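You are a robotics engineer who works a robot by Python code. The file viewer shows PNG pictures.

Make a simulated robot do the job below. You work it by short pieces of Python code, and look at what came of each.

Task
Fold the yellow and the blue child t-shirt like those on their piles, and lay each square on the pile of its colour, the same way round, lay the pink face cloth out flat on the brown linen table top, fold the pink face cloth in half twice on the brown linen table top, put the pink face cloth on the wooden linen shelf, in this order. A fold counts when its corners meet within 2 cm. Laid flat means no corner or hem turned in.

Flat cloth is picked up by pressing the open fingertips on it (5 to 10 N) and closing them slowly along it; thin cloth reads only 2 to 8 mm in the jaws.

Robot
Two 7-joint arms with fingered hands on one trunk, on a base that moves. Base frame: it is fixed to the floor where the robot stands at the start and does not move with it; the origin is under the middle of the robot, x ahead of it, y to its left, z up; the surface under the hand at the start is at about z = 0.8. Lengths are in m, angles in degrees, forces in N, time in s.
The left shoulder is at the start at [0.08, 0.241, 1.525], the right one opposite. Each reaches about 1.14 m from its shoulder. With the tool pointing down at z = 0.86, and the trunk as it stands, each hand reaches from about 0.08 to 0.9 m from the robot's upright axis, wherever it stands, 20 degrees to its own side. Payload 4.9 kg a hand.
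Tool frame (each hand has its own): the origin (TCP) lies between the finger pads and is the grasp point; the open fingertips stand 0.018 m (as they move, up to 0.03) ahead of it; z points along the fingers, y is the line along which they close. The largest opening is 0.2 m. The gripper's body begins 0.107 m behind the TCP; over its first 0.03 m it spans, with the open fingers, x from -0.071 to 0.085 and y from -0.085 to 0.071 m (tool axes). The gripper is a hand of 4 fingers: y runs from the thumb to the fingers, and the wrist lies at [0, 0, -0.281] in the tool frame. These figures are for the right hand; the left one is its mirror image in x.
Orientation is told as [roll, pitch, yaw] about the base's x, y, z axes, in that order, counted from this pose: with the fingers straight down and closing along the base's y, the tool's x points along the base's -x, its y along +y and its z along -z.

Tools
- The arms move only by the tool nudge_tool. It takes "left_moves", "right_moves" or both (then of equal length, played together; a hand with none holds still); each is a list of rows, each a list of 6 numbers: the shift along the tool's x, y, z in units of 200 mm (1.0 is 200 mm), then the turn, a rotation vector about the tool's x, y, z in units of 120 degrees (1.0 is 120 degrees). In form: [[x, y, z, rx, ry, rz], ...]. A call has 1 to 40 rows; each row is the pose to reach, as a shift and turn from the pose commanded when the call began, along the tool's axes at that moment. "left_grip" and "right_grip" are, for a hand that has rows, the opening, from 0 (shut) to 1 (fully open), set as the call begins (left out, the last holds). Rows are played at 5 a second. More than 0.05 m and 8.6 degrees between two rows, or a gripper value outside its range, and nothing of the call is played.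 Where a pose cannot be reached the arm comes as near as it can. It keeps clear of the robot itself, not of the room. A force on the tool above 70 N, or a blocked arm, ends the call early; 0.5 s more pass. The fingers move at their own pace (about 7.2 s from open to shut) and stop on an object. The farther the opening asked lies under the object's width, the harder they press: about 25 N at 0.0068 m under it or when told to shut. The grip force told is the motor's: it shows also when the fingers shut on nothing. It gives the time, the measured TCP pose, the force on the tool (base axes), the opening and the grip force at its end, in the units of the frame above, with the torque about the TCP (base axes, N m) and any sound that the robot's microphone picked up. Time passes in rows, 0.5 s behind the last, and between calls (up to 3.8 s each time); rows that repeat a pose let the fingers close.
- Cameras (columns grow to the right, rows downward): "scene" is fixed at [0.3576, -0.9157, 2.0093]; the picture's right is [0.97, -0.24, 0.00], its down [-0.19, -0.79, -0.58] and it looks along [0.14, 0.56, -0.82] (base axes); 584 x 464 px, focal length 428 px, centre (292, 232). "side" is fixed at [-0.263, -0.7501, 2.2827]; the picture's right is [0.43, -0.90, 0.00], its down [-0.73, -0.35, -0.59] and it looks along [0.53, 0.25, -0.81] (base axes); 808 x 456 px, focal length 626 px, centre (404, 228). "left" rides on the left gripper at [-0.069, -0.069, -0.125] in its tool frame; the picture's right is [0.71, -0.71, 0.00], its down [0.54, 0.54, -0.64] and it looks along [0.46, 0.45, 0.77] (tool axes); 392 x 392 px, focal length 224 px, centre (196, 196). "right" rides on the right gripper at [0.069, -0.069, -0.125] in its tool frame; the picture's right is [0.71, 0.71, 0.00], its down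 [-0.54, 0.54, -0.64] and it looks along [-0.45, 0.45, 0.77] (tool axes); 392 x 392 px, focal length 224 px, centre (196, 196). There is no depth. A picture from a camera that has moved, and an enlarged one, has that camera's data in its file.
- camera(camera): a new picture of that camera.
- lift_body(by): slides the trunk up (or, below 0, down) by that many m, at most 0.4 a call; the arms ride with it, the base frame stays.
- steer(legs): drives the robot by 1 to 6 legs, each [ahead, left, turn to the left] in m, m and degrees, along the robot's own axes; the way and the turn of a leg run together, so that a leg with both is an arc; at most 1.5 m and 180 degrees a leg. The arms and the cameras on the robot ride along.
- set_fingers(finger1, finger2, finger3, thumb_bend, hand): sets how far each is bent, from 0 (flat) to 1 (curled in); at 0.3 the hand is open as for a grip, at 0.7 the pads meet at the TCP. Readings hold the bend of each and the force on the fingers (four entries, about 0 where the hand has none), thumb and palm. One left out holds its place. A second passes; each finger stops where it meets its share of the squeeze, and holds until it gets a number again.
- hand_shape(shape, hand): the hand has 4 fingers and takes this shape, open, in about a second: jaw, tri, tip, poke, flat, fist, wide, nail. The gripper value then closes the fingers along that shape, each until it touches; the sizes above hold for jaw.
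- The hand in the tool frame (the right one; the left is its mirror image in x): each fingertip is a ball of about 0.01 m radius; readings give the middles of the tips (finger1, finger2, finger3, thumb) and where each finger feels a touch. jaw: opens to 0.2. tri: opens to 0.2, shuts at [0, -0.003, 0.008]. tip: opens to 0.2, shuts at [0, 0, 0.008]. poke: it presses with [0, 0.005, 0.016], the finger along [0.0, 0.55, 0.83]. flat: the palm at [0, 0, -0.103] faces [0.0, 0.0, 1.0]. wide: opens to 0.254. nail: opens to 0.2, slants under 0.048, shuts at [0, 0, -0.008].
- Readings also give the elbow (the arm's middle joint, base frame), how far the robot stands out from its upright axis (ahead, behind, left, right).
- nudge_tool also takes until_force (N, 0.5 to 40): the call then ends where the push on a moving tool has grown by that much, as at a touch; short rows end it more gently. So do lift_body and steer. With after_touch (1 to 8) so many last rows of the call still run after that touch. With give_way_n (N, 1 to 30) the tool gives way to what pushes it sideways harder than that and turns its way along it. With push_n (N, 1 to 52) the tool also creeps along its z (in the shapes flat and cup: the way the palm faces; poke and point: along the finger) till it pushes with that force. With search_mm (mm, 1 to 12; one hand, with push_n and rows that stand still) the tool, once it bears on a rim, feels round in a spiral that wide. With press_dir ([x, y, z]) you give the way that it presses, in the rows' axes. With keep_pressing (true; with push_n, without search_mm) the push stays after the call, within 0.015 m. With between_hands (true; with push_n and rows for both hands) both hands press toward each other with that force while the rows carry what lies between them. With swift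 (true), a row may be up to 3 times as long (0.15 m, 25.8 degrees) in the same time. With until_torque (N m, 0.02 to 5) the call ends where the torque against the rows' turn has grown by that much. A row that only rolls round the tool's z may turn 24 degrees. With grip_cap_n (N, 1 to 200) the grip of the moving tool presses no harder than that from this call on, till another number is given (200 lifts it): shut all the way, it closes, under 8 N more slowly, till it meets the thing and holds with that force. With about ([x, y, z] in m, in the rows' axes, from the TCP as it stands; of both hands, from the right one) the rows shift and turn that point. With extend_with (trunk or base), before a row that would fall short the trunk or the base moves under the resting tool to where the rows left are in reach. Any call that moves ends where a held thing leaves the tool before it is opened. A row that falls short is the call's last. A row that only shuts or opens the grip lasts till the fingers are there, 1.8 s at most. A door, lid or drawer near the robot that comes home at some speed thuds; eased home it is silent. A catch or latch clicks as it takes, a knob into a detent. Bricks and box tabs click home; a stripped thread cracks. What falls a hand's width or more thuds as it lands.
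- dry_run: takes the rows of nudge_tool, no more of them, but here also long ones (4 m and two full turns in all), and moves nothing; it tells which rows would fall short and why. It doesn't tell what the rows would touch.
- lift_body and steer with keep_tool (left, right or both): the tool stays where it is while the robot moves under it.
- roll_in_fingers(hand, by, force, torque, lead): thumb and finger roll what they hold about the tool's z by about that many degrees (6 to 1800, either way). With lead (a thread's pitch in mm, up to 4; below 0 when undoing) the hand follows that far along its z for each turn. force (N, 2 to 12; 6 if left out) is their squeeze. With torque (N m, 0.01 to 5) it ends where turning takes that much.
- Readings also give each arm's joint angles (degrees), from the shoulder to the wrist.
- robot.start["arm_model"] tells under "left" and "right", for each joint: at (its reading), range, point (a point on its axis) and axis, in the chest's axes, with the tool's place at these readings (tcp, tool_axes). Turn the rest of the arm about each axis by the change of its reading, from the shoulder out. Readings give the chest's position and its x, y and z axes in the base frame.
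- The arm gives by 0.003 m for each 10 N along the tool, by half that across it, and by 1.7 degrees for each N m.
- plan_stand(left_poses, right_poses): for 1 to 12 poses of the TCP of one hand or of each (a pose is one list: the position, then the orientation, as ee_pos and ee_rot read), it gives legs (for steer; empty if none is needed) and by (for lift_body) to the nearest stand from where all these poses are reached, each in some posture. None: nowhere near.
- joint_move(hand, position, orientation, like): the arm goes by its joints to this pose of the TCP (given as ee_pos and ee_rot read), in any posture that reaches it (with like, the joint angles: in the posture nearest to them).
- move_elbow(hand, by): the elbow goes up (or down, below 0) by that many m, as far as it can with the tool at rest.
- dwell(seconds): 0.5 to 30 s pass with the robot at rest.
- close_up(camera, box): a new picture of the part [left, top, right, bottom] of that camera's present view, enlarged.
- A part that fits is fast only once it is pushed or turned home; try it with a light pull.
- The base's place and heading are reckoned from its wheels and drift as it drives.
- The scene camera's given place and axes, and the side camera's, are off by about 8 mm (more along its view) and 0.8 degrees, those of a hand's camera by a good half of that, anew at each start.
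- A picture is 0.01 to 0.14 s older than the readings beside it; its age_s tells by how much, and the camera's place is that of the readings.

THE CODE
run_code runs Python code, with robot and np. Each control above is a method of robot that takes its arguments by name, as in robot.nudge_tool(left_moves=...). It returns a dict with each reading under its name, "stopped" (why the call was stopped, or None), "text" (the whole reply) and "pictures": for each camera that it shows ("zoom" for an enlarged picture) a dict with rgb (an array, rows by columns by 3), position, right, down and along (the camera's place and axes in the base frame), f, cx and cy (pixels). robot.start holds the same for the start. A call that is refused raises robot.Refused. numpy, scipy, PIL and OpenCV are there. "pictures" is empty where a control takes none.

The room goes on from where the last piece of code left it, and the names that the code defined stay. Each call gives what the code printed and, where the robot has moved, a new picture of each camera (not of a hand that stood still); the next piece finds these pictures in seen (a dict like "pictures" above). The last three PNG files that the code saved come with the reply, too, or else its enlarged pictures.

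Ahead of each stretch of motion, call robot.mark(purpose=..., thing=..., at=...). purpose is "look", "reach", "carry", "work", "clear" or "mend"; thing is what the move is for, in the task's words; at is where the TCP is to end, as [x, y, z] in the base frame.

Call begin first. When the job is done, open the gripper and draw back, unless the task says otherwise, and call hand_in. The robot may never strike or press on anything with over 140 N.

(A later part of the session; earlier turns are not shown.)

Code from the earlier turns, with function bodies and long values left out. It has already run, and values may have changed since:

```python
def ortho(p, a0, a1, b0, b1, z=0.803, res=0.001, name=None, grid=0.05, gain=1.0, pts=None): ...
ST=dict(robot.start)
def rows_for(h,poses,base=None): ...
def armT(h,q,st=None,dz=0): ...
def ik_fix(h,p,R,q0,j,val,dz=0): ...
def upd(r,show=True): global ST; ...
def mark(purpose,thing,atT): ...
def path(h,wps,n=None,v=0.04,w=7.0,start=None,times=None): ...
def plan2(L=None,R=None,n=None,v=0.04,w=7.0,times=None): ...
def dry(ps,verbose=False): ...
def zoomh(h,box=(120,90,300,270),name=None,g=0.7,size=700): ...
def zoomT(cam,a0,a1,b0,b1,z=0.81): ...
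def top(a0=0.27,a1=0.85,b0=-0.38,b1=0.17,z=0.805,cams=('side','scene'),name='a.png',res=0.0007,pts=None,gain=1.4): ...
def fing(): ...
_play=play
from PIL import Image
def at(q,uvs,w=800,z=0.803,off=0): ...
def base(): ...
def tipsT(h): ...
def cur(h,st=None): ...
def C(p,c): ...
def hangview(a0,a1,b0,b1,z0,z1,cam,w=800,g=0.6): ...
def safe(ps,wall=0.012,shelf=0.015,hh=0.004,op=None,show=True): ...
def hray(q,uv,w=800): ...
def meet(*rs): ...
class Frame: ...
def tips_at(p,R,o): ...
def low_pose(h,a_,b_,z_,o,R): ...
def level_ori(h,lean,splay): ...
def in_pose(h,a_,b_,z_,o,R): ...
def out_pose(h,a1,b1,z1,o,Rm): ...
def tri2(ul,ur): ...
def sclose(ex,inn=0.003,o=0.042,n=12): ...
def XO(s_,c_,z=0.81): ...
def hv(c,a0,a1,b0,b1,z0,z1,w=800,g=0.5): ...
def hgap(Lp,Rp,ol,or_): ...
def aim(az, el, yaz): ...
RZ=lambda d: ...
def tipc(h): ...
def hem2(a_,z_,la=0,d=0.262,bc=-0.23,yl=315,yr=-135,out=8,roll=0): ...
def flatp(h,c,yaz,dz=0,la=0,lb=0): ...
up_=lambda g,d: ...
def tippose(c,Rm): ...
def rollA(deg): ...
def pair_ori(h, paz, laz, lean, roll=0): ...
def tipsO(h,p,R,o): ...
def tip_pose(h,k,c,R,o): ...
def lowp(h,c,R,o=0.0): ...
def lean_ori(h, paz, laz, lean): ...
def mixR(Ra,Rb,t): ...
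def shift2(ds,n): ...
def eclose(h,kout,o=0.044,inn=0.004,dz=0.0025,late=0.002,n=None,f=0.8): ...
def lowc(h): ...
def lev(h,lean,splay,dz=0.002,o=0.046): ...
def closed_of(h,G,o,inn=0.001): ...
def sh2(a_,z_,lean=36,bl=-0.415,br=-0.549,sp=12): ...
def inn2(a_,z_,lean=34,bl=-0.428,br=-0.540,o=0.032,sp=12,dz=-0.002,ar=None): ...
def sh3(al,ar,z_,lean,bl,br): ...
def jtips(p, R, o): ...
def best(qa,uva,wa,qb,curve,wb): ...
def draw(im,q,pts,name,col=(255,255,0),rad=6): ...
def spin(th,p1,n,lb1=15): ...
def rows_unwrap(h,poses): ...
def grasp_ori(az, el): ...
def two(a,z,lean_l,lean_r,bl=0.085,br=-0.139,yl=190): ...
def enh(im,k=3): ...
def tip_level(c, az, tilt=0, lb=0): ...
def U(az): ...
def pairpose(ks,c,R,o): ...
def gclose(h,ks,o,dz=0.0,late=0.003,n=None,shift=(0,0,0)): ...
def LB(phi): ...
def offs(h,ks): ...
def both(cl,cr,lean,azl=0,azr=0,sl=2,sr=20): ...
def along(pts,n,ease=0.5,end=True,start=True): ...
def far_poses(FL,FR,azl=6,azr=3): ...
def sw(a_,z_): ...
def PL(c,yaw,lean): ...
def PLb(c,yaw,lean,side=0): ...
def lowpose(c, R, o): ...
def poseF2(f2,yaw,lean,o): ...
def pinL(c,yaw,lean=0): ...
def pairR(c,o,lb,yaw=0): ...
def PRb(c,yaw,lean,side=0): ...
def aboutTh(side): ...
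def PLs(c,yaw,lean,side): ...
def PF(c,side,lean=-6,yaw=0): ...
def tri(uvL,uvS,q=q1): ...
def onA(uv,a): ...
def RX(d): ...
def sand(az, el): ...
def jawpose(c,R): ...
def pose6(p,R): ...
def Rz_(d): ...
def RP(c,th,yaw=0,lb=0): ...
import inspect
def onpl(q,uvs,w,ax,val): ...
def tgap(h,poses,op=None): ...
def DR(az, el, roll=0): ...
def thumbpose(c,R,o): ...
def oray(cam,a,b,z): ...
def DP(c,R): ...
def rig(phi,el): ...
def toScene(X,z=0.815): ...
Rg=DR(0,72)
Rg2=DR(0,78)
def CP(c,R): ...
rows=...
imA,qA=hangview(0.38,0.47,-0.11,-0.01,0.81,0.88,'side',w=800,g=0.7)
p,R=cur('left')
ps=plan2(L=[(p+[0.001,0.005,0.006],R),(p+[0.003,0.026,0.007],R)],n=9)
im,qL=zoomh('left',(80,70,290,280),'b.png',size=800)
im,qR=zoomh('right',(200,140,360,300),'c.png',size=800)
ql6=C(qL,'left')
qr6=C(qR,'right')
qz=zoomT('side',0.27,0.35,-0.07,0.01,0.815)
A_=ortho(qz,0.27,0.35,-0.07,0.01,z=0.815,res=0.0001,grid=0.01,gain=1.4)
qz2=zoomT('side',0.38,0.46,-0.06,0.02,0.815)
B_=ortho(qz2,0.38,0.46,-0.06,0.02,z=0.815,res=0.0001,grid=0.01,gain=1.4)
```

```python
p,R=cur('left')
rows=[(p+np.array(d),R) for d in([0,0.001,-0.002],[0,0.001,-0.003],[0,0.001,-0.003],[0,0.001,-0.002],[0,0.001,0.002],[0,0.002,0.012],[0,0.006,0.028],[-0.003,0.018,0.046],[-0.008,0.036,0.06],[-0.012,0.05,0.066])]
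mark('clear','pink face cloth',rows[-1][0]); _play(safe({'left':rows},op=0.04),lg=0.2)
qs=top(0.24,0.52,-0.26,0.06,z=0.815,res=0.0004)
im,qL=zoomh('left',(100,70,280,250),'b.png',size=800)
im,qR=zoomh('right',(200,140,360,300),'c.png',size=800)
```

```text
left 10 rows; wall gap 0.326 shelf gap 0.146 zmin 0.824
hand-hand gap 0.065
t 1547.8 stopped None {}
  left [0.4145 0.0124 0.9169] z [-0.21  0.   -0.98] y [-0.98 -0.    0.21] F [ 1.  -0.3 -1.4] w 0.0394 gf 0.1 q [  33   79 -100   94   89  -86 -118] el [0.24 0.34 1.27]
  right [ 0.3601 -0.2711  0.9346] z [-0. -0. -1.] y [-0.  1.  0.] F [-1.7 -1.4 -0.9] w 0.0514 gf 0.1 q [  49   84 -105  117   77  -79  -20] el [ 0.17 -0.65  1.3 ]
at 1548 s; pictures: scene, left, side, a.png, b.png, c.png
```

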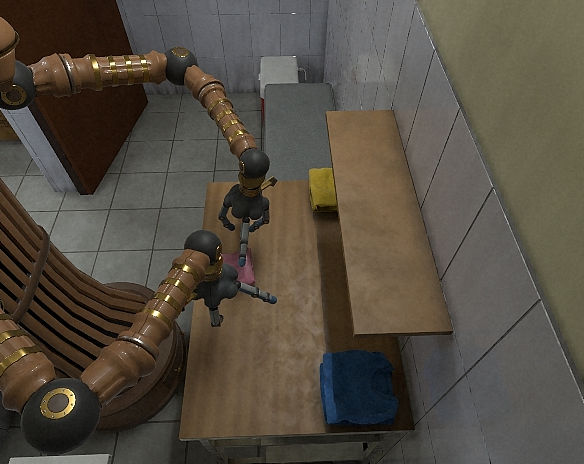

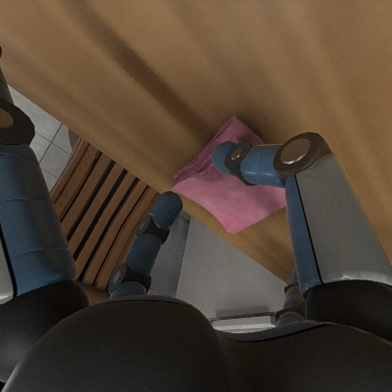

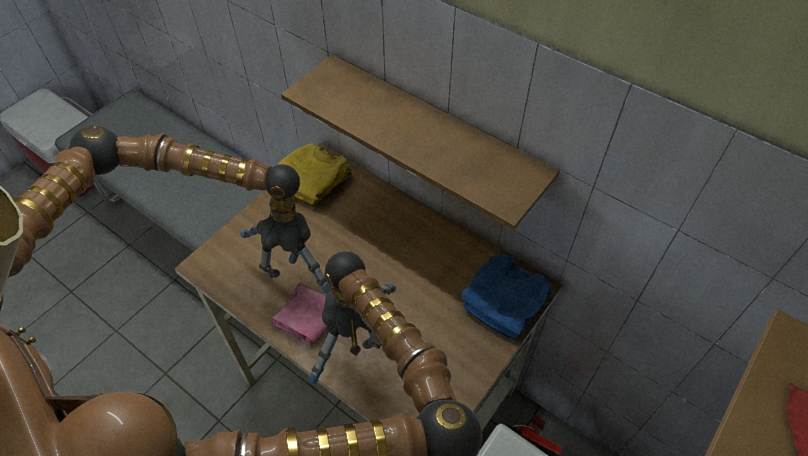

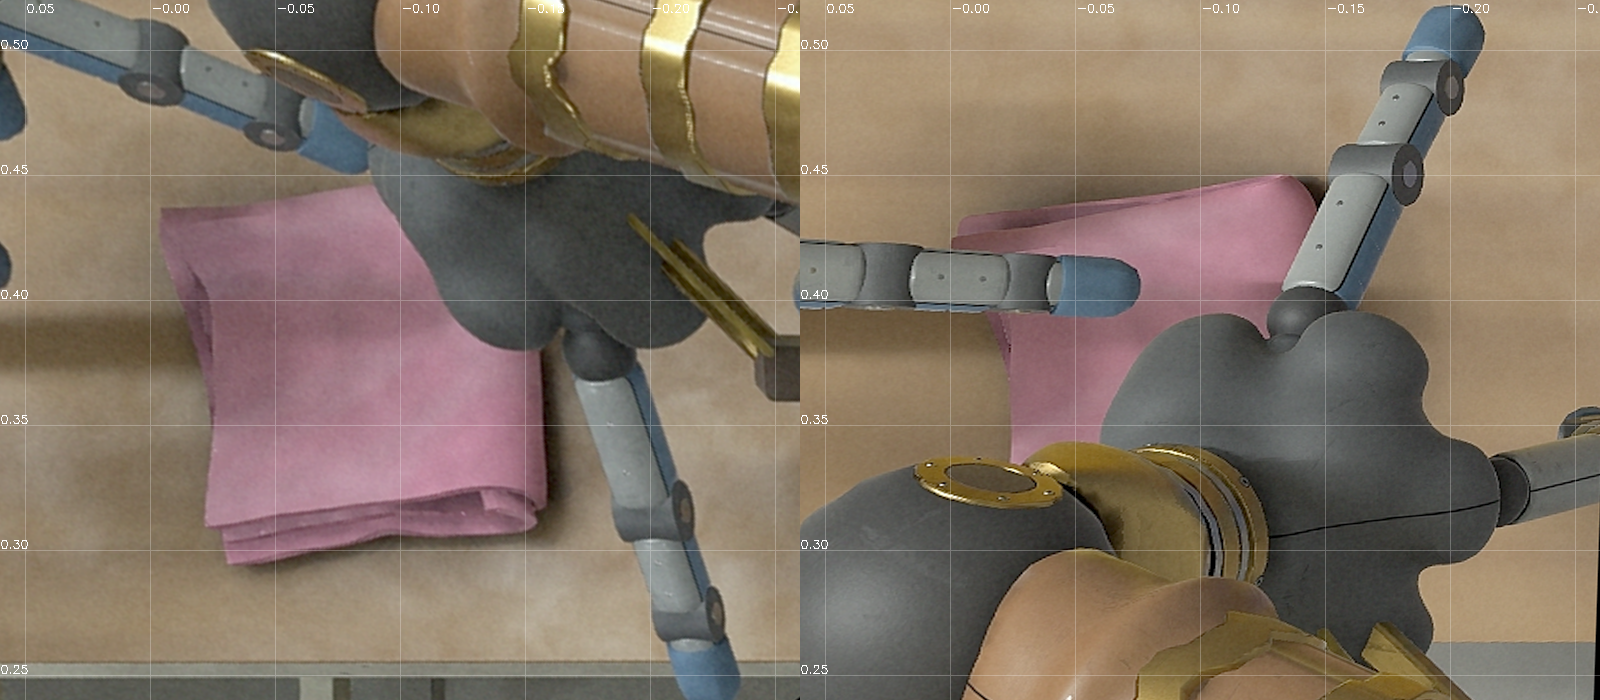

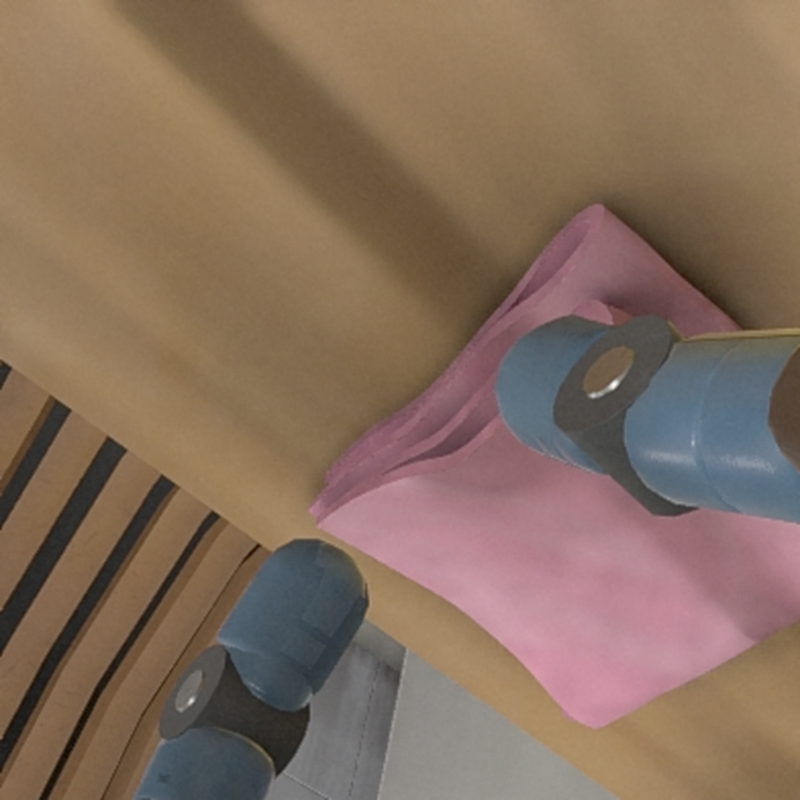

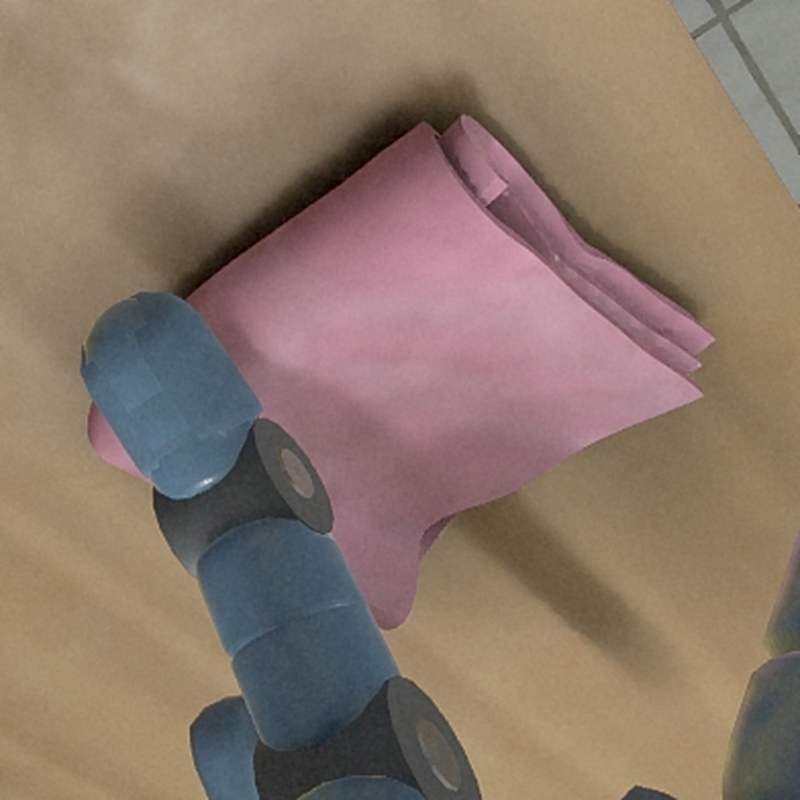

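```python
ql8=C(qL,'left'); qr8=C(qR,'right')
print('top',meet(hray(qr8,(703,396)),hray(ql8,(317,525))),at(qr8,[(703,396)],800,0.8245))
print('third',at(qr8,[(701,367)],800,0.8185),'second',at(qr8,[(716,341)],800,0.811))
print('upper nose',meet(oray('side',0.436,-0.0045,0.815),oray('scene',0.425,-0.001,0.815)),meet(hray(ql8,(598,301)),oray('scene',0.425,-0.001,0.815)))
print('lower nose',meet(hray(ql8,(598,204)),oray('scene',0.433,-0.005,0.815)))
im,qL9=zoomh('left',(160,165,195,200),'b.png',size=800)
qz=zoomT('scene',0.38,0.46,-0.06,0.02,0.815); ortho(qz,0.38,0.46,-0.06,0.02,z=0.815,res=0.0001,grid=0.01,gain=1.4,name='a.png');
print(base())
```

```text
top (array([ 0.3082, -0.023 ,  0.8239]), [0.0003, 0.0003]) [[ 0.3084 -0.0242  0.8245]]
third [[ 0.3042 -0.0285  0.8185]] second [[ 0.2969 -0.0261  0.811 ]]
upper nose (array([ 0.4273, -0.0173,  0.8388]), [0.0001, 0.0001]) (array([ 0.4264, -0.0121,  0.8312]), [0.0002, 0.0002])
lower nose (array([ 0.4329, -0.0019,  0.8103]), [0.0004, 0.0004])
(np.float64(-0.228), np.float64(-0.107), 0.3)
at 1548 s; pictures: b.png, a.png
```

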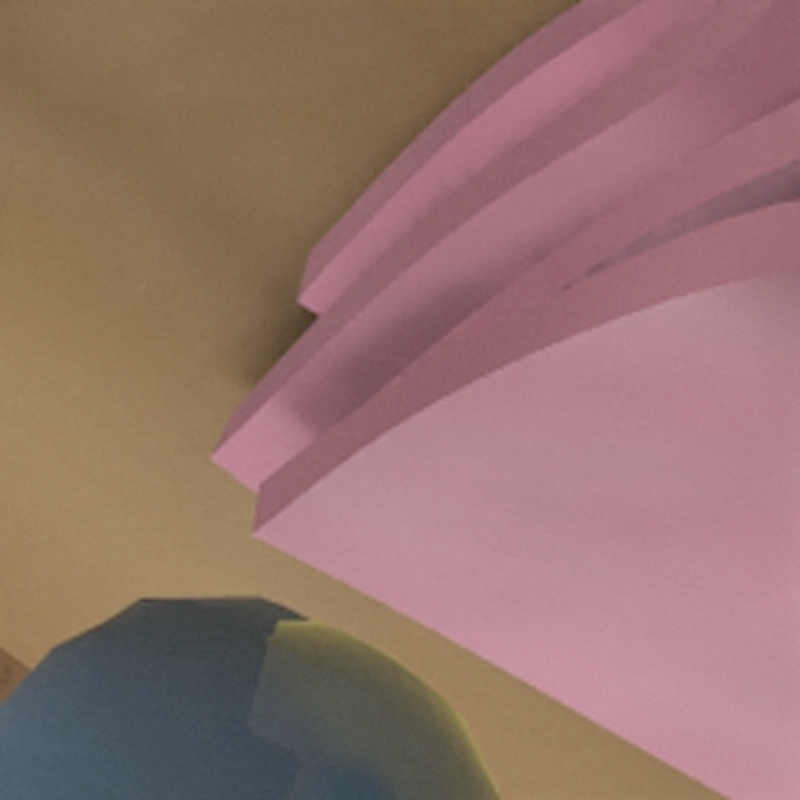

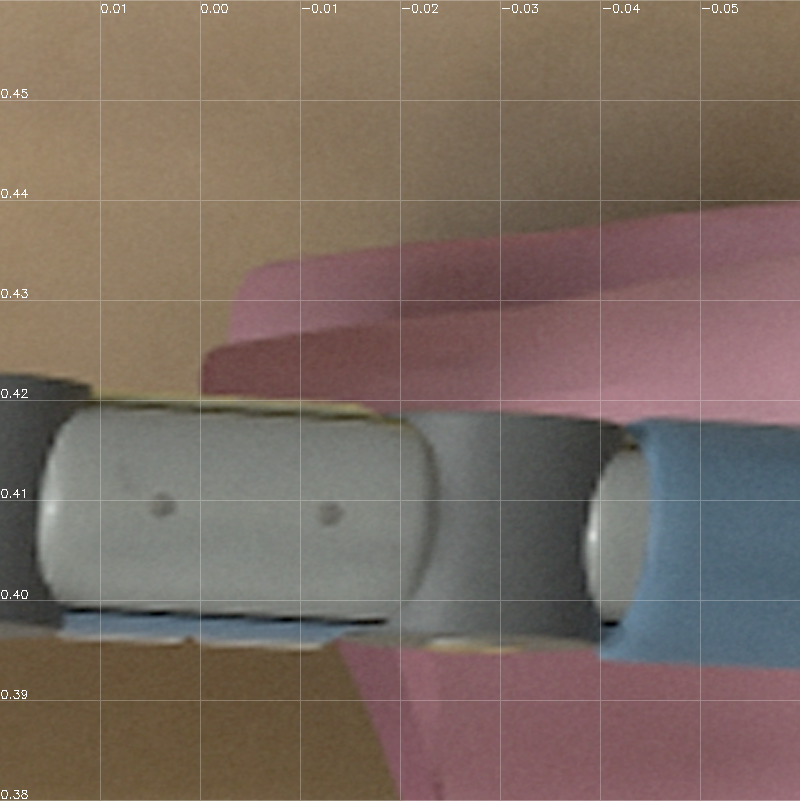

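```python
RG=DR(0,140); print(RG.round(2))
pl,Rl=cur('left'); pr,Rr=cur('right')
waitL=(np.array([0.19,0.16,0.89]),RG)
R6=RZ(6)@DR(-90,90); cS=np.array([0.366,-0.083,0.0])
hovS=CP(cS+[0,0,0.852],R6)
ps=plan2(L=[(np.array([0.33,0.11,0.93]),mixR(Rl,RG,0.45)),waitL],R=[(np.array([0.36,-0.21,0.93]),mixR(Rr,R6,0.4)),(np.array([0.365,-0.11,0.895]),R6),hovS],n=16)
safe(ps); print([tgap(h,ps[h]).min() for h in ps]); print(dry(ps))
seq=[waitL,CP((0.19,-0.085,0.80),RG),CP((0.25,-0.085,0.81),RG),CP((0.33,-0.085,0.97),RG),CP((0.50,-0.07,1.30),RG),CP((0.66,-0.06,1.39),RG),CP((0.81,-0.06,1.36),RG),CP((0.73,-0.06,1.23),RG),CP((0.62,-0.06,1.25),RG)]
r=robot.dry_run(left_moves=rows_for('left',seq)); print(r['text'][:900]); print(ST['stands out'],ST['trunk travel left (down, up)'])
```

```text
[[ 0.   -0.64  0.77]
 [-1.    0.    0.  ]
 [ 0.   -0.77 -0.64]]
left 16 rows; wall gap 0.350 shelf gap 0.176 zmin 0.843
right 16 rows; wall gap 0.352 shelf gap 0.254 zmin 0.842
hand-hand gap 0.051
[np.float64(0.084), np.float64(0.042)]
DRY left hand would fall short: row 12, 13, 14, 15, 16 (row 12: joint 4 at its end (1 is at the shoulder); short by 0.02 m and 4.0 degrees; the last pose is in reach with the trunk moved by 0.05 m; with extend_with the robot looks for a place from which the rows are in reach)
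left fingertips at the last pose, as now bent (base frame): [[0.233, 0.244, 0.898], [0.2, 0.102, 0.862], [0.172, -0.041, 0.899], [0.237, 0.095, 0.908]]
right fingertips at the last pose, as now bent (base frame): [[0.19, -0.157, 0.873], [0.338, -0.138, 0.852], [0.48, -0.188, 0.875], [0.331, -0.207, 0.852]]
False
left hand would fall short: row 1, 2 (row 1: joint 4 at its end (1 is at the shoulder); short by 0.067 m and 15.0 degrees; another posture of the arm reaches the last pose; with extend_with the robot looks for a place from which the rows are in reach)
left fingertips at the last pose, as now bent (base frame): [[0.603, -0.059, 1.263], [0.57, -0.2, 1.226], [0.543, -0.344, 1.263], [0.607, -0.208, 1.273]]
[0.76, 0.3, 0.52, 0.63] [-0.378, 0.462]
at 1548 s; pictures: scene, side
```

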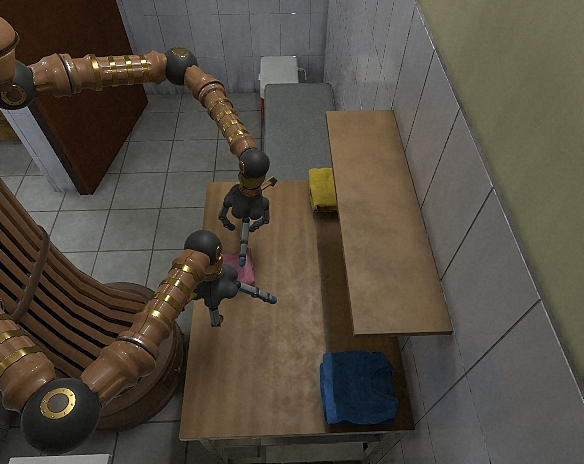

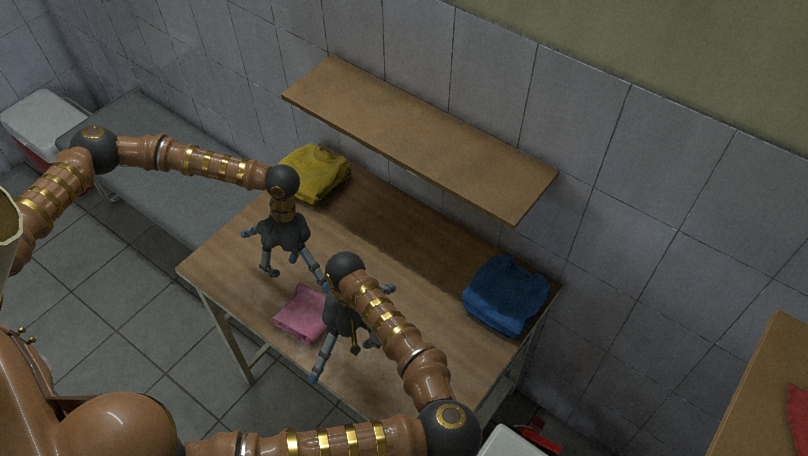

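```python
mark('reach','pink face cloth',hovS[0])
upd(robot.lift_body(by=0.14,keep_tool='both'))
pl,Rl=cur('left'); pr,Rr=cur('right')
ps=plan2(L=[(np.array([0.33,0.11,0.93]),mixR(Rl,RG,0.45)),waitL],R=[(np.array([0.36,-0.21,0.93]),mixR(Rr,R6,0.4)),(np.array([0.365,-0.11,0.895]),R6),hovS],n=16)
safe(ps); _play(ps,lg=0.3)
qs=top(0.20,0.48,-0.24,0.08,z=0.815,res=0.0004)
im,qR=zoomh('right',(60,40,340,320),'c.png',size=800); im,qL=zoomh('left',(0,0,392,392),'b.png',size=800); print(tipsT('right'))
```

```text
t 1550.4 stopped None {}
  left [0.4142 0.0121 0.9166] z [-0.21  0.   -0.98] y [-0.98  0.    0.21] F [ 1.3 -0.5  0.7] w 0.0394 gf 0.1 q [  30   71 -108   84   82  -78 -123] el [0.24 0.31 1.34]
  right [ 0.3604 -0.2715  0.9342] z [-0. -0. -1.] y [-0.  1.  0.] F [-1.9 -0.4  0.5] w 0.0514 gf 0.0 q [  47   75 -116  108   66  -72  -22] el [ 0.17 -0.63  1.36]
left 16 rows; wall gap 0.350 shelf gap 0.175 zmin 0.843
right 16 rows; wall gap 0.352 shelf gap 0.254 zmin 0.842
hand-hand gap 0.051
DRY left hand would fall short: row 13, 14, 15, 16 (row 13: joint 3 at its end (1 is at the shoulder); short by 0.012 m and 2.0 degrees; another posture of the arm reaches the last pose; with extend_with the robot looks for a place from which the rows are in reach)
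left fingertips at the last pose, as now bent (base frame): [[0.233, 0.244, 0.898], [0.2, 0.102, 0.862], [0.173, -0.041, 0.899], [0.237, 0.095, 0.908]]
right fingertips at the last pose, as now bent (base frame): [[0.19, -0.157, 0.873], [0.339, -0.137, 0.853], [0.48, -0.188, 0.875], [0.331, -0.207, 0.853]]
Traceback (most recent call last):
  File "code673", line 5, in <module>
    safe(ps); _play(ps,lg=0.3)
              ~~~~~^^^^^^^^^^^
  File "code33", line 34, in play
    if check and not dry(part): raise RuntimeError('dry run falls short')
                                ^^^^^^^^^^^^^^^^^^^^^^^^^^^^^^^^^^^^^^^^^
RuntimeError: dry run falls short
at 1550 s; pictures: scene, side
```

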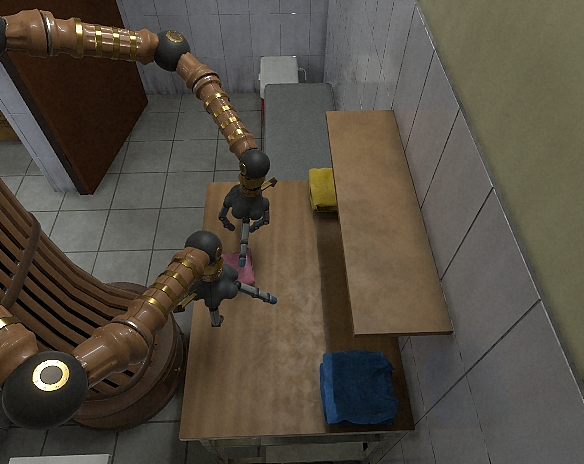

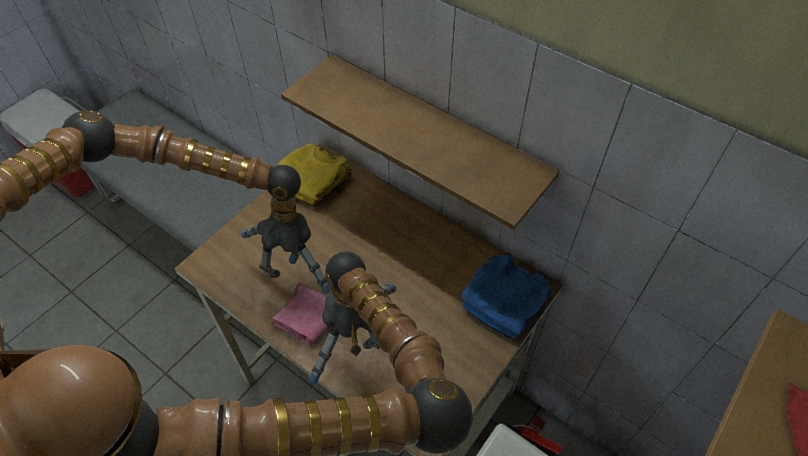

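```python
def drytxt(h,wps,start=None):
    ps=path(h,wps,v=0.07,w=12)
    k=max(1,int(np.ceil(len(ps)/40))); ps=ps[::-1][::k][::-1]
    r=robot.dry_run(**{h+'_moves':rows_for(h,ps)}); return len(ps),r['text'].split('\n')[0][:260]
pl,Rl=cur('left')
def seqfor(RG,w):
    return [(np.array([0.33,0.11,0.93]),mixR(Rl,RG,0.45)),(np.array(w),RG),CP((0.19,-0.085,0.80),RG),CP((0.25,-0.085,0.81),RG),CP((0.33,-0.085,0.97),RG),CP((0.50,-0.07,1.30),RG),CP((0.66,-0.06,1.39),RG),CP((0.81,-0.06,1.36),RG),CP((0.73,-0.06,1.23),RG),CP((0.62,-0.06,1.25),RG)]
for nm,RG_,w in(('f2 below 40',DR(0,140),(0.24,0.14,0.87)),('f2 below 45 az165',DR(-15,135),(0.22,0.14,0.88)),('thumb below 40',DR(180,40),(0.22,0.14,0.88)),('thumb below 45',DR(175,45),(0.22,0.14,0.88))):
    print(nm,drytxt('left',seqfor(RG_,w)))
print(ST['left_joint angles'],[j['range'] for j in robot.start['arm_model']['left']['joints']] if 'joints' in robot.start['arm_model']['left'] else robot.start['arm_model']['left'].keys())
```

```text
f2 below 40 (32, 'left hand would fall short: row 8, 9, 10, 11, 12, 13 (row 8: joint 3 at its end (1 is at the shoulder); short by 0.029 m and 8.0 degrees; another posture of the arm reaches the last pose; with extend_with the robot looks for a place from which the rows are in ')
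f2 below 45 az165 (31, 'left hand would fall short: row 7, 8, 9, 10, 11, 12, 13 (row 7: joint 3 at its end (1 is at the shoulder); short by 0.011 m and 3.0 degrees; another posture of the arm reaches the last pose; with extend_with the robot looks for a place from which the rows are ')
thumb below 40 (22, 'left hand would fall short: row 8, 9, 10, 11, 12, 13, 14, 15, 16, 17, 18, 19, 20, 21, 22 (row 8: joint 3, 7 at its end (1 is at the shoulder); short by 0.013 m and 10.0 degrees; another posture of the arm reaches the last pose; with extend_with the robot looks')
thumb below 45 (22, "left hand would fall short: row 11, 12, 13, 14, 15, 16, 17, 18, 19, 20, 21, 22 (row 11: the arm would meet the robot's body; short by 0.058 m and 0.0 degrees; another posture of the arm reaches the last pose; with extend_with the robot looks for a place from w")
[29.7, 70.6, -107.5, 83.5, 82.0, -77.7, -122.9] dict_keys(['at', 'range', 'point', 'axis', 'slides', 'tcp', 'tool_axes'])
at 1550 s; pictures: scene, side
```

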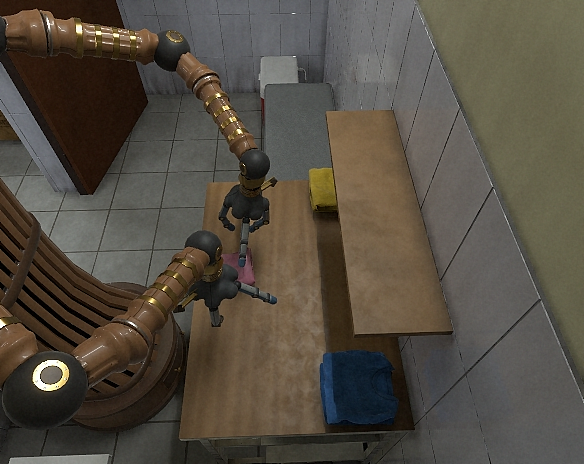

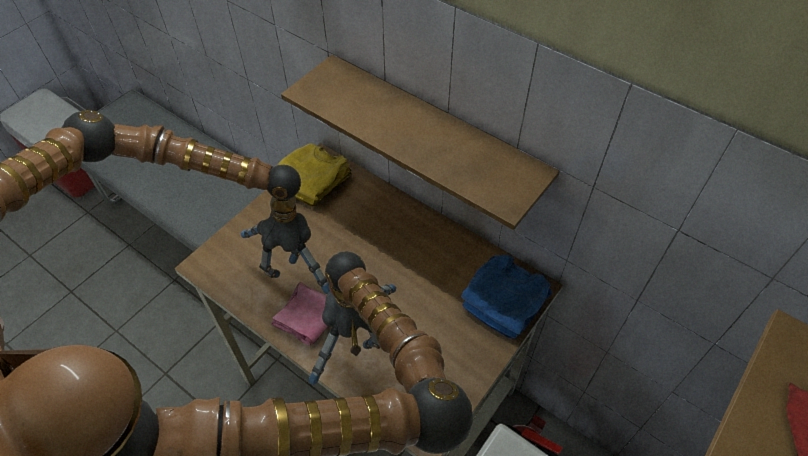

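```python
am=robot.start['arm_model']; print(am['left']['range'],am['right']['range'],am['left']['slides'])
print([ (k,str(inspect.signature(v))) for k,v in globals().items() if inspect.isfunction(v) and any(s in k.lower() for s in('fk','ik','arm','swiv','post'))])
print(ST['chest position'],ST['chest axes'])
```

```text
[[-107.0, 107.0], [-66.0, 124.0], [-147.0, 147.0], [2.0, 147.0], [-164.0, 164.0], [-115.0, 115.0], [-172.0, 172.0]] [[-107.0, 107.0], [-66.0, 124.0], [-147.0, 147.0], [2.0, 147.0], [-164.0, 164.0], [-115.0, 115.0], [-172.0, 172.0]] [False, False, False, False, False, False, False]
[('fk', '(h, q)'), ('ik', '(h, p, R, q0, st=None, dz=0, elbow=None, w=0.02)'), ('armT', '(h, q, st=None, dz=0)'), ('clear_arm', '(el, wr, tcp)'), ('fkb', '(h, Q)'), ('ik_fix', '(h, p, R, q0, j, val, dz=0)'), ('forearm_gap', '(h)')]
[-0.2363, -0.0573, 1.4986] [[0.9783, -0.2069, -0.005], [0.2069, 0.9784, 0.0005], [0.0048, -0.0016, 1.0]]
at 1550 s; pictures: none, as the robot has not moved
```

```python
for h,RG_ in(('left',DR(0,140)),('right',DR(180,40)),('right',DR(0,140))):
    q_=np.array(ST[h+'_joint angles'])
    for c in((0.19,-0.085,0.80),(0.25,-0.085,0.81),(0.73,-0.06,1.23)):
        for v in(25,45,60):
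            x,cost=ik_fix(h,*CP(c,RG_),q_,1,v)
            P_=armT(h,x)[0]; print(h,c,x.round(0),'%.4f'%cost,'el',P_[3].round(2),'wr',P_[5].round(2))
```

```text
left (0.19, -0.085, 0.8) [  50.   35. -147.  107.  -30.  -89.  -76.] 0.0205 el [0.01 0.29 1.11] wr [-0.03 -0.1   0.99]
left (0.19, -0.085, 0.8) [  30.   45. -146.  108.  -19.  -96.  -58.] 0.0000 el [0.12 0.26 1.16] wr [-0.03 -0.08  0.99]
left (0.19, -0.085, 0.8) [   9.   56. -147.  108.   -2. -100.  -39.] 0.0046 el [0.2  0.17 1.22] wr [-0.03 -0.09  0.99]
left (0.25, -0.085, 0.81) [  70.   29. -147.  107.  -35.  -76.  -92.] 0.0031 el [-0.06  0.3   1.09] wr [ 0.03 -0.09  1.  ]
left (0.25, -0.085, 0.81) [  36.   45. -141.  107.  -20.  -89.  -67.] 0.0000 el [0.11 0.29 1.16] wr [ 0.03 -0.08  1.  ]
left (0.25, -0.085, 0.81) [  11.   60. -146.  107.   -1.  -94.  -41.] 0.0000 el [0.22 0.18 1.25] wr [ 0.03 -0.08  1.  ]
left (0.73, -0.06, 1.23) [ -17.   41.   -0.   87.  -13.  -78. -167.] 0.0420 el [0.16 0.04 1.19] wr [ 0.5  -0.06  1.41]
left (0.73, -0.06, 1.23) [  -0.   45.  -26.   85.   -2.  -81. -154.] 0.0000 el [0.2  0.12 1.21] wr [ 0.51 -0.06  1.42]
left (0.73, -0.06, 1.23) [  19.   60.  -63.   85.   17.  -78. -131.] 0.0000 el [0.24 0.23 1.29] wr [ 0.51 -0.06  1.42]
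right (0.19, -0.085, 0.8) [  56.   28. -147.  105.  -35.  -86.   98.] 0.0020 el [-0.03 -0.48  1.09] wr [-0.03 -0.08  0.99]
right (0.19, -0.085, 0.8) [  20.   45. -141.  105.  -14.  -98.  124.] 0.0000 el [ 0.14 -0.42  1.16] wr [-0.03 -0.08  0.99]
right (0.19, -0.085, 0.8) [  -5.   60. -146.  105.    9.  -99.  151.] 0.0000 el [ 0.22 -0.29  1.25] wr [-0.03 -0.08  0.99]
right (0.25, -0.085, 0.81) [  66.   25. -144.  104.  -36.  -77.   87.] 0.0000 el [-0.06 -0.48  1.08] wr [ 0.03 -0.08  1.  ]
right (0.25, -0.085, 0.81) [  26.   45. -136.  104.  -16.  -92.  116.] 0.0000 el [ 0.13 -0.45  1.16] wr [ 0.03 -0.08  1.  ]
right (0.25, -0.085, 0.81) [   5.   60. -143.  104.    3.  -94.  140.] 0.0000 el [ 0.22 -0.35  1.25] wr [ 0.03 -0.08  1.  ]
right (0.73, -0.06, 1.23) [-24.  44.   0.  81. -18. -76.  20.] 0.0612 el [ 0.17 -0.21  1.21] wr [ 0.5  -0.07  1.41]
right (0.73, -0.06, 1.23) [-24.  46.   0.  78. -18. -77.  20.] 0.0002 el [ 0.17 -0.21  1.22] wr [ 0.51 -0.06  1.42]
right (0.73, -0.06, 1.23) [  7.  60. -57.  78.  12. -79.  51.] 0.0000 el [ 0.25 -0.36  1.29] wr [ 0.51 -0.06  1.42]
right (0.19, -0.085, 0.8) [  56.   28. -147.  105.  -35.  -86.  -82.] 0.0021 el [-0.03 -0.48  1.09] wr [-0.03 -0.08  0.99]
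right (0.19, -0.085, 0.8) [  20.   45. -141.  105.  -14.  -98.  -56.] 0.0000 el [ 0.14 -0.42  1.16] wr [-0.03 -0.09  0.99]
right (0.19, -0.085, 0.8) [  -5.   60. -146.  105.    9.  -99.  -29.] 0.0000 el [ 0.22 -0.29  1.25] wr [-0.03 -0.09  0.99]
right (0.25, -0.085, 0.81) [  66.   25. -144.  104.  -36.  -77.  -93.] 0.0000 el [-0.06 -0.48  1.08] wr [ 0.03 -0.09  1.  ]
right (0.25, -0.085, 0.81) [  26.   45. -136.  104.  -16.  -91.  -64.] 0.0000 el [ 0.13 -0.45  1.16] wr [ 0.03 -0.09  1.  ]
right (0.25, -0.085, 0.81) [   5.   60. -143.  104.    3.  -94.  -40.] 0.0000 el [ 0.22 -0.35  1.25] wr [ 0.03 -0.09  1.  ]
right (0.73, -0.06, 1.23) [ -24.   44.    0.   81.  -18.  -76. -160.] 0.0611 el [ 0.17 -0.21  1.21] wr [ 0.5  -0.07  1.41]
right (0.73, -0.06, 1.23) [ -24.   46.    0.   78.  -18.  -77. -160.] 0.0001 el [ 0.17 -0.21  1.22] wr [ 0.51 -0.06  1.42]
right (0.73, -0.06, 1.23) [   7.   60.  -58.   78.   12.  -79. -129.] 0.0000 el [ 0.25 -0.36  1.29] wr [ 0.51 -0.06  1.42]
at 1550 s; pictures: none, as the robot has not moved
```

```python
pl,Rl=cur('left'); pr,Rr=cur('right')
RG=DR(186,43); RS=DR(180,43)
seq=[(np.array([0.365,-0.11,0.895]),R6),CP(cS+[0,0,0.826],R6),CP(cS+[-0.089,0,0.826],R6),CP(cS+[-0.089,0,0.88],R6),CP((0.215,-0.09,0.87),mixR(R6,RG,0.7)),CP((0.205,-0.09,0.805),RG),CP((0.25,-0.085,0.81),RG),CP((0.33,-0.085,0.97),RG),CP((0.50,-0.09,1.30),RS),CP((0.66,-0.10,1.39),RS),CP((0.81,-0.10,1.36),RS),CP((0.73,-0.10,1.23),RS),CP((0.62,-0.10,1.25),RS)]
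print(drytxt('right',seq))
obsL=(np.array([0.33,0.20,0.91]),DR(90,45))
print(drytxt('left',[obsL]))
ps=plan2(L=[(np.array([0.39,0.11,0.93]),mixR(Rl,obsL[1],0.4)),obsL],R=[(np.array([0.36,-0.21,0.93]),mixR(Rr,R6,0.4)),(np.array([0.365,-0.11,0.895]),R6),hovS],n=16)
safe(ps); print([tgap(h,ps[h]).min() for h in ps]); print(dry(ps))
```

```text
(37, 'right hand would fall short: row 23, 24, 25, 26, 27, 28, 29, 30, 31, 32, 33, 34, 35, 36, 37 (row 23: the arm would meet the other arm; short by 0.014 m and 0.0 degrees; another posture of the arm reaches the last pose; with extend_with the robot looks for a pl')
(10, 'every row is in reach')
left 16 rows; wall gap 0.343 shelf gap 0.151 zmin 0.867
right 16 rows; wall gap 0.352 shelf gap 0.254 zmin 0.842
hand-hand gap 0.075
[np.float64(0.067), np.float64(0.042)]
True
at 1550 s; pictures: scene, side
```

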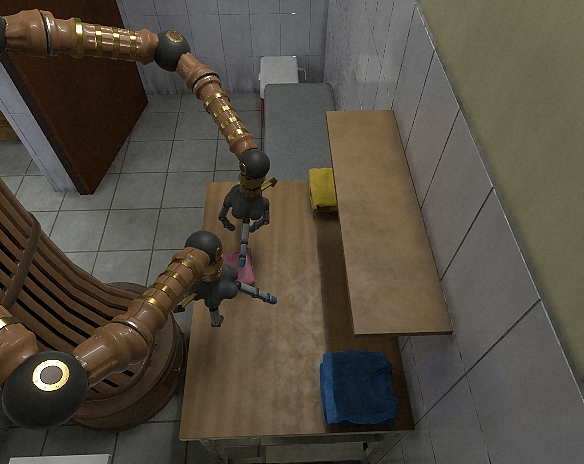

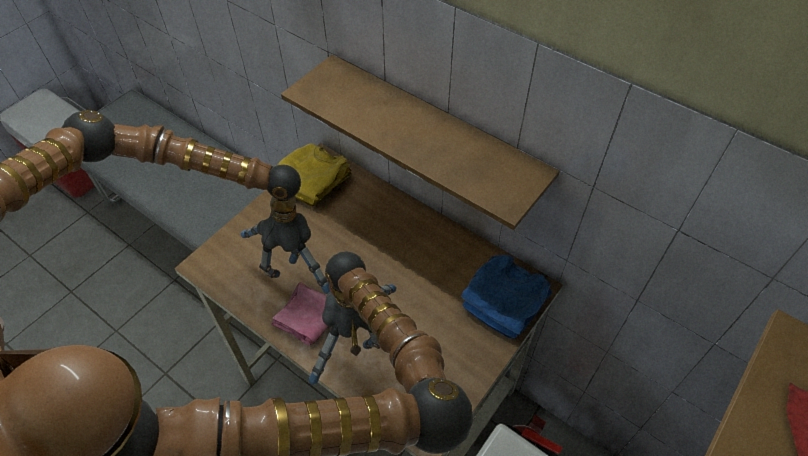

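```python
mark('reach','pink face cloth',hovS[0]); _play(ps,check=False)
qs=top(0.20,0.48,-0.24,0.08,z=0.815,res=0.0004)
im,qR=zoomh('right',(60,40,340,320),'c.png',size=800); im,qL=zoomh('left',(80,60,260,240),'b.png',size=800); print(tipsT('right'))
print(drytxt('right',seq[1:]))
```

```text
t 1554.8 stopped None {}
  left [0.3293 0.2    0.91  ] z [ 0.   -0.71 -0.71] y [-0.   -0.71  0.71] F [-0.4  2.4 -2.5] w 0.0394 gf 0.1 q [  82   55 -108   92   99  -66  -86] el [-0.06  0.49  1.23]
  right [ 0.366  -0.0816  0.8605] z [ 0. -0. -1.] y [-0.1   0.99 -0.  ] F [-2.2  0.1  1.8] w 0.0514 gf 0.0 q [  23   66 -112   91   63  -70  -18] el [ 0.24 -0.47  1.3 ]
[[ 0.22040699 -0.09646137  0.87318852]
 [ 0.36256638 -0.04676737  0.85193968]
 [ 0.51183217 -0.0671364   0.87541319]
 [ 0.37009156 -0.11646211  0.85226272]]
(34, 'every row is in reach')
at 1555 s; pictures: scene, right, left, side, a.png, c.png, b.png
```

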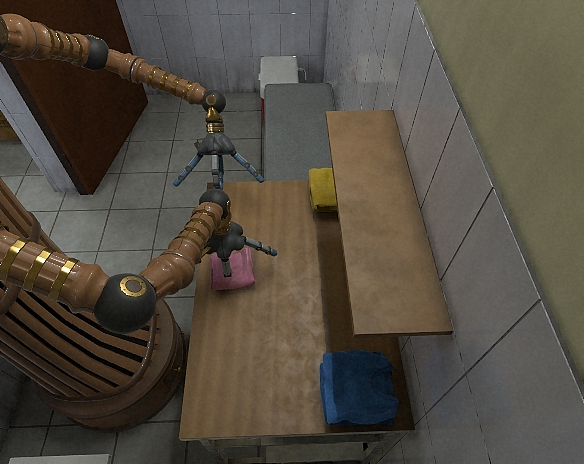

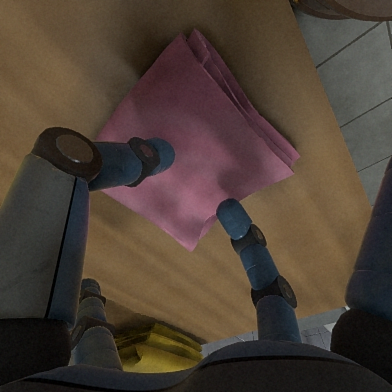

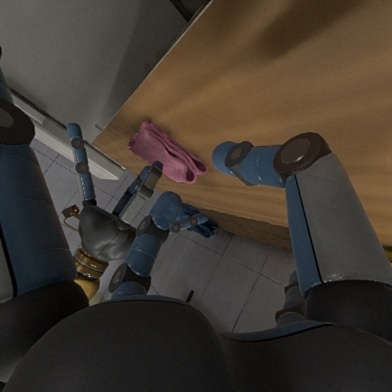

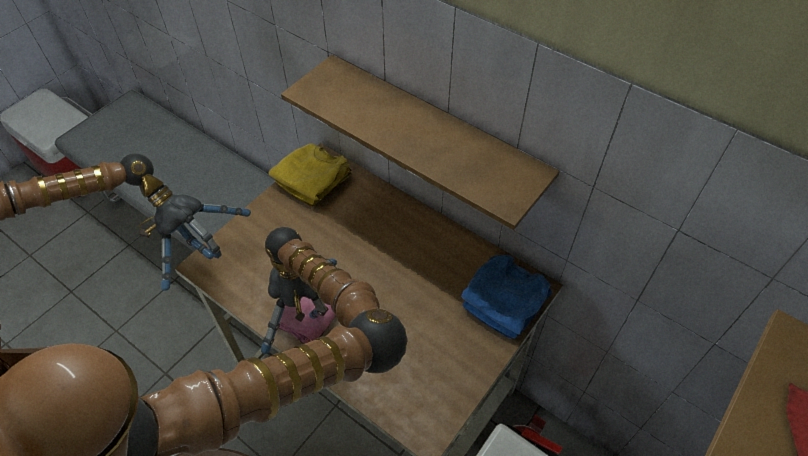

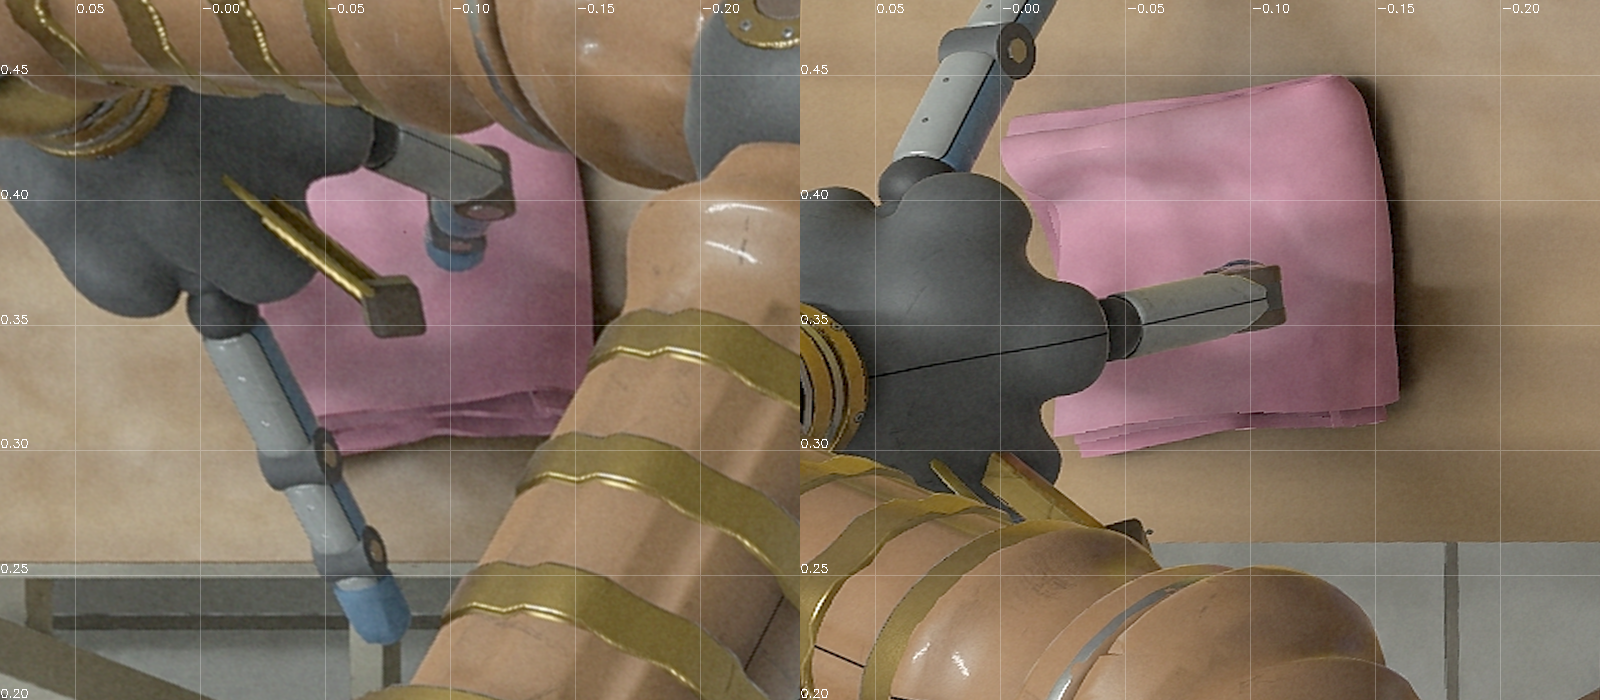

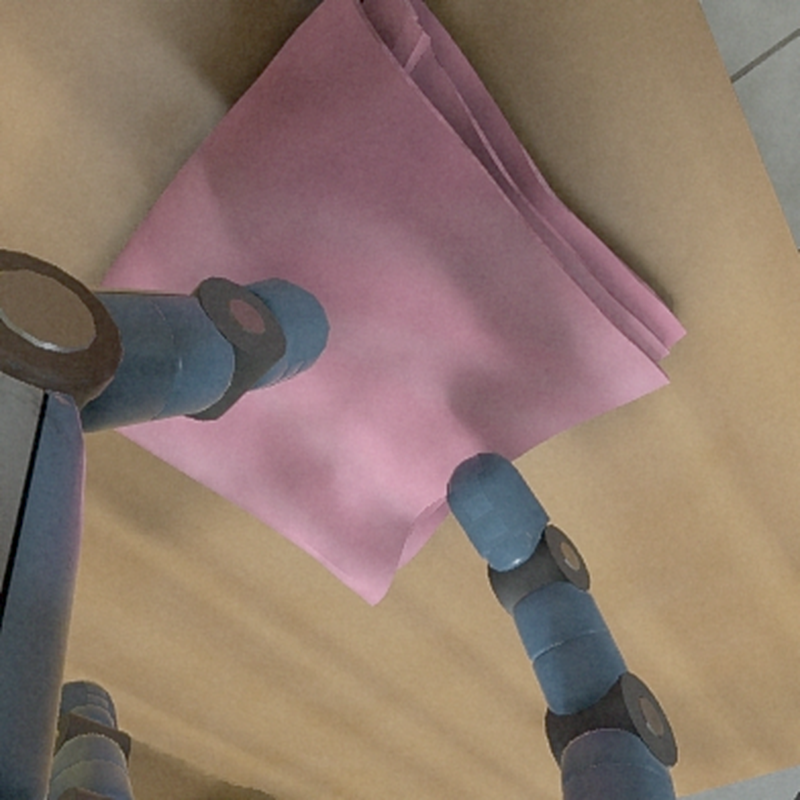

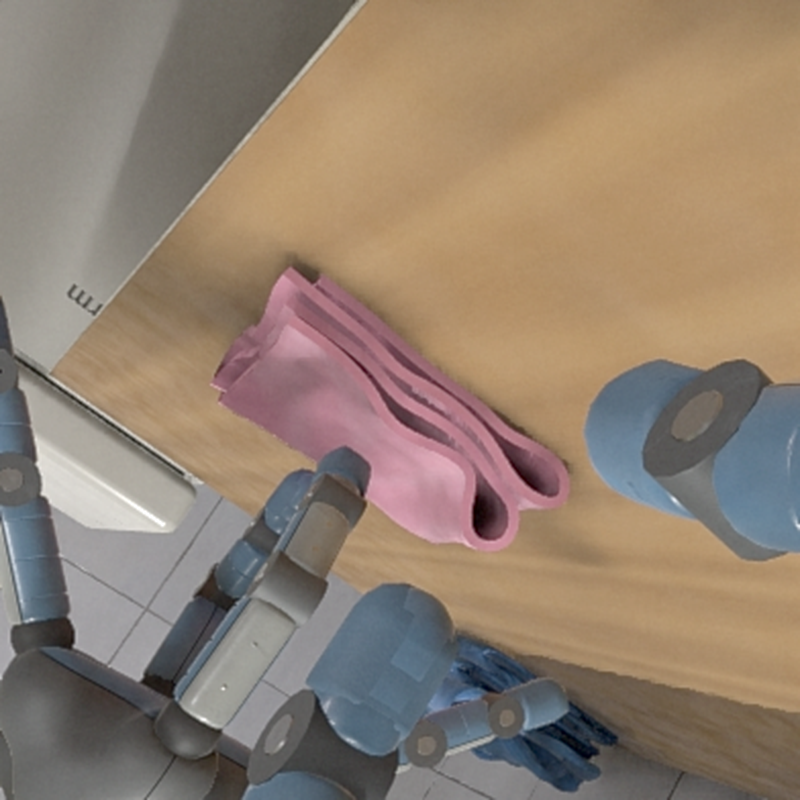

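```python
zs=[0.845,0.839,0.835,0.832,0.830,0.8285,0.827,0.826,0.825,0.824,0.823,0.822]
rows=[CP(cS+[0,-0.001,z],R6) for z in zs]
mark('reach','pink face cloth',rows[-1][0]); _play({'right':rows},check=False,until_force=5); print(tipsT('right')); fing()
im,qR=zoomh('right',(60,40,340,320),'c.png',size=800); im,qL=zoomh('left',(110,100,220,210),'b.png',size=800)
```

```text
t 1557.7 stopped None {}
  left [0.3294 0.2002 0.9101] z [ 0.   -0.71 -0.71] y [-0.   -0.71  0.71] F [-0.5  2.3 -2.8] w 0.0394 gf 0.0 q [  82   55 -108   92   99  -66  -86] el [-0.06  0.49  1.23]
  right [ 0.3663 -0.0841  0.8316] z [-0.  0. -1.] y [-0.1   0.99  0.  ] F [-0.8 -0.1  6.4] w 0.0486 gf 0.1 q [  22   63 -113   87   62  -68  -21] el [ 0.23 -0.46  1.28]
[[ 0.22082567 -0.09900799  0.84531192]
 [ 0.36282275 -0.04921696  0.82322158]
 [ 0.51225984 -0.06968839  0.84548495]
 [ 0.37034897 -0.11891232  0.82317618]]
  left ff [0.0, 0.1, 0.1, 0.0, 0.0, 0.1] tips [[-145, 0, -12], [0, 30, 9], [145, 0, -13], [0, -29, 8]]
  right ff [0.0, 0.1, 0.0, 0.0, 0.0, 0.1] tips [[146, 0, -13], [0, 35, 8], [-147, -1, -14], [0, -35, 8]]
at 1558 s; pictures: scene, right, side, c.png, b.png
```

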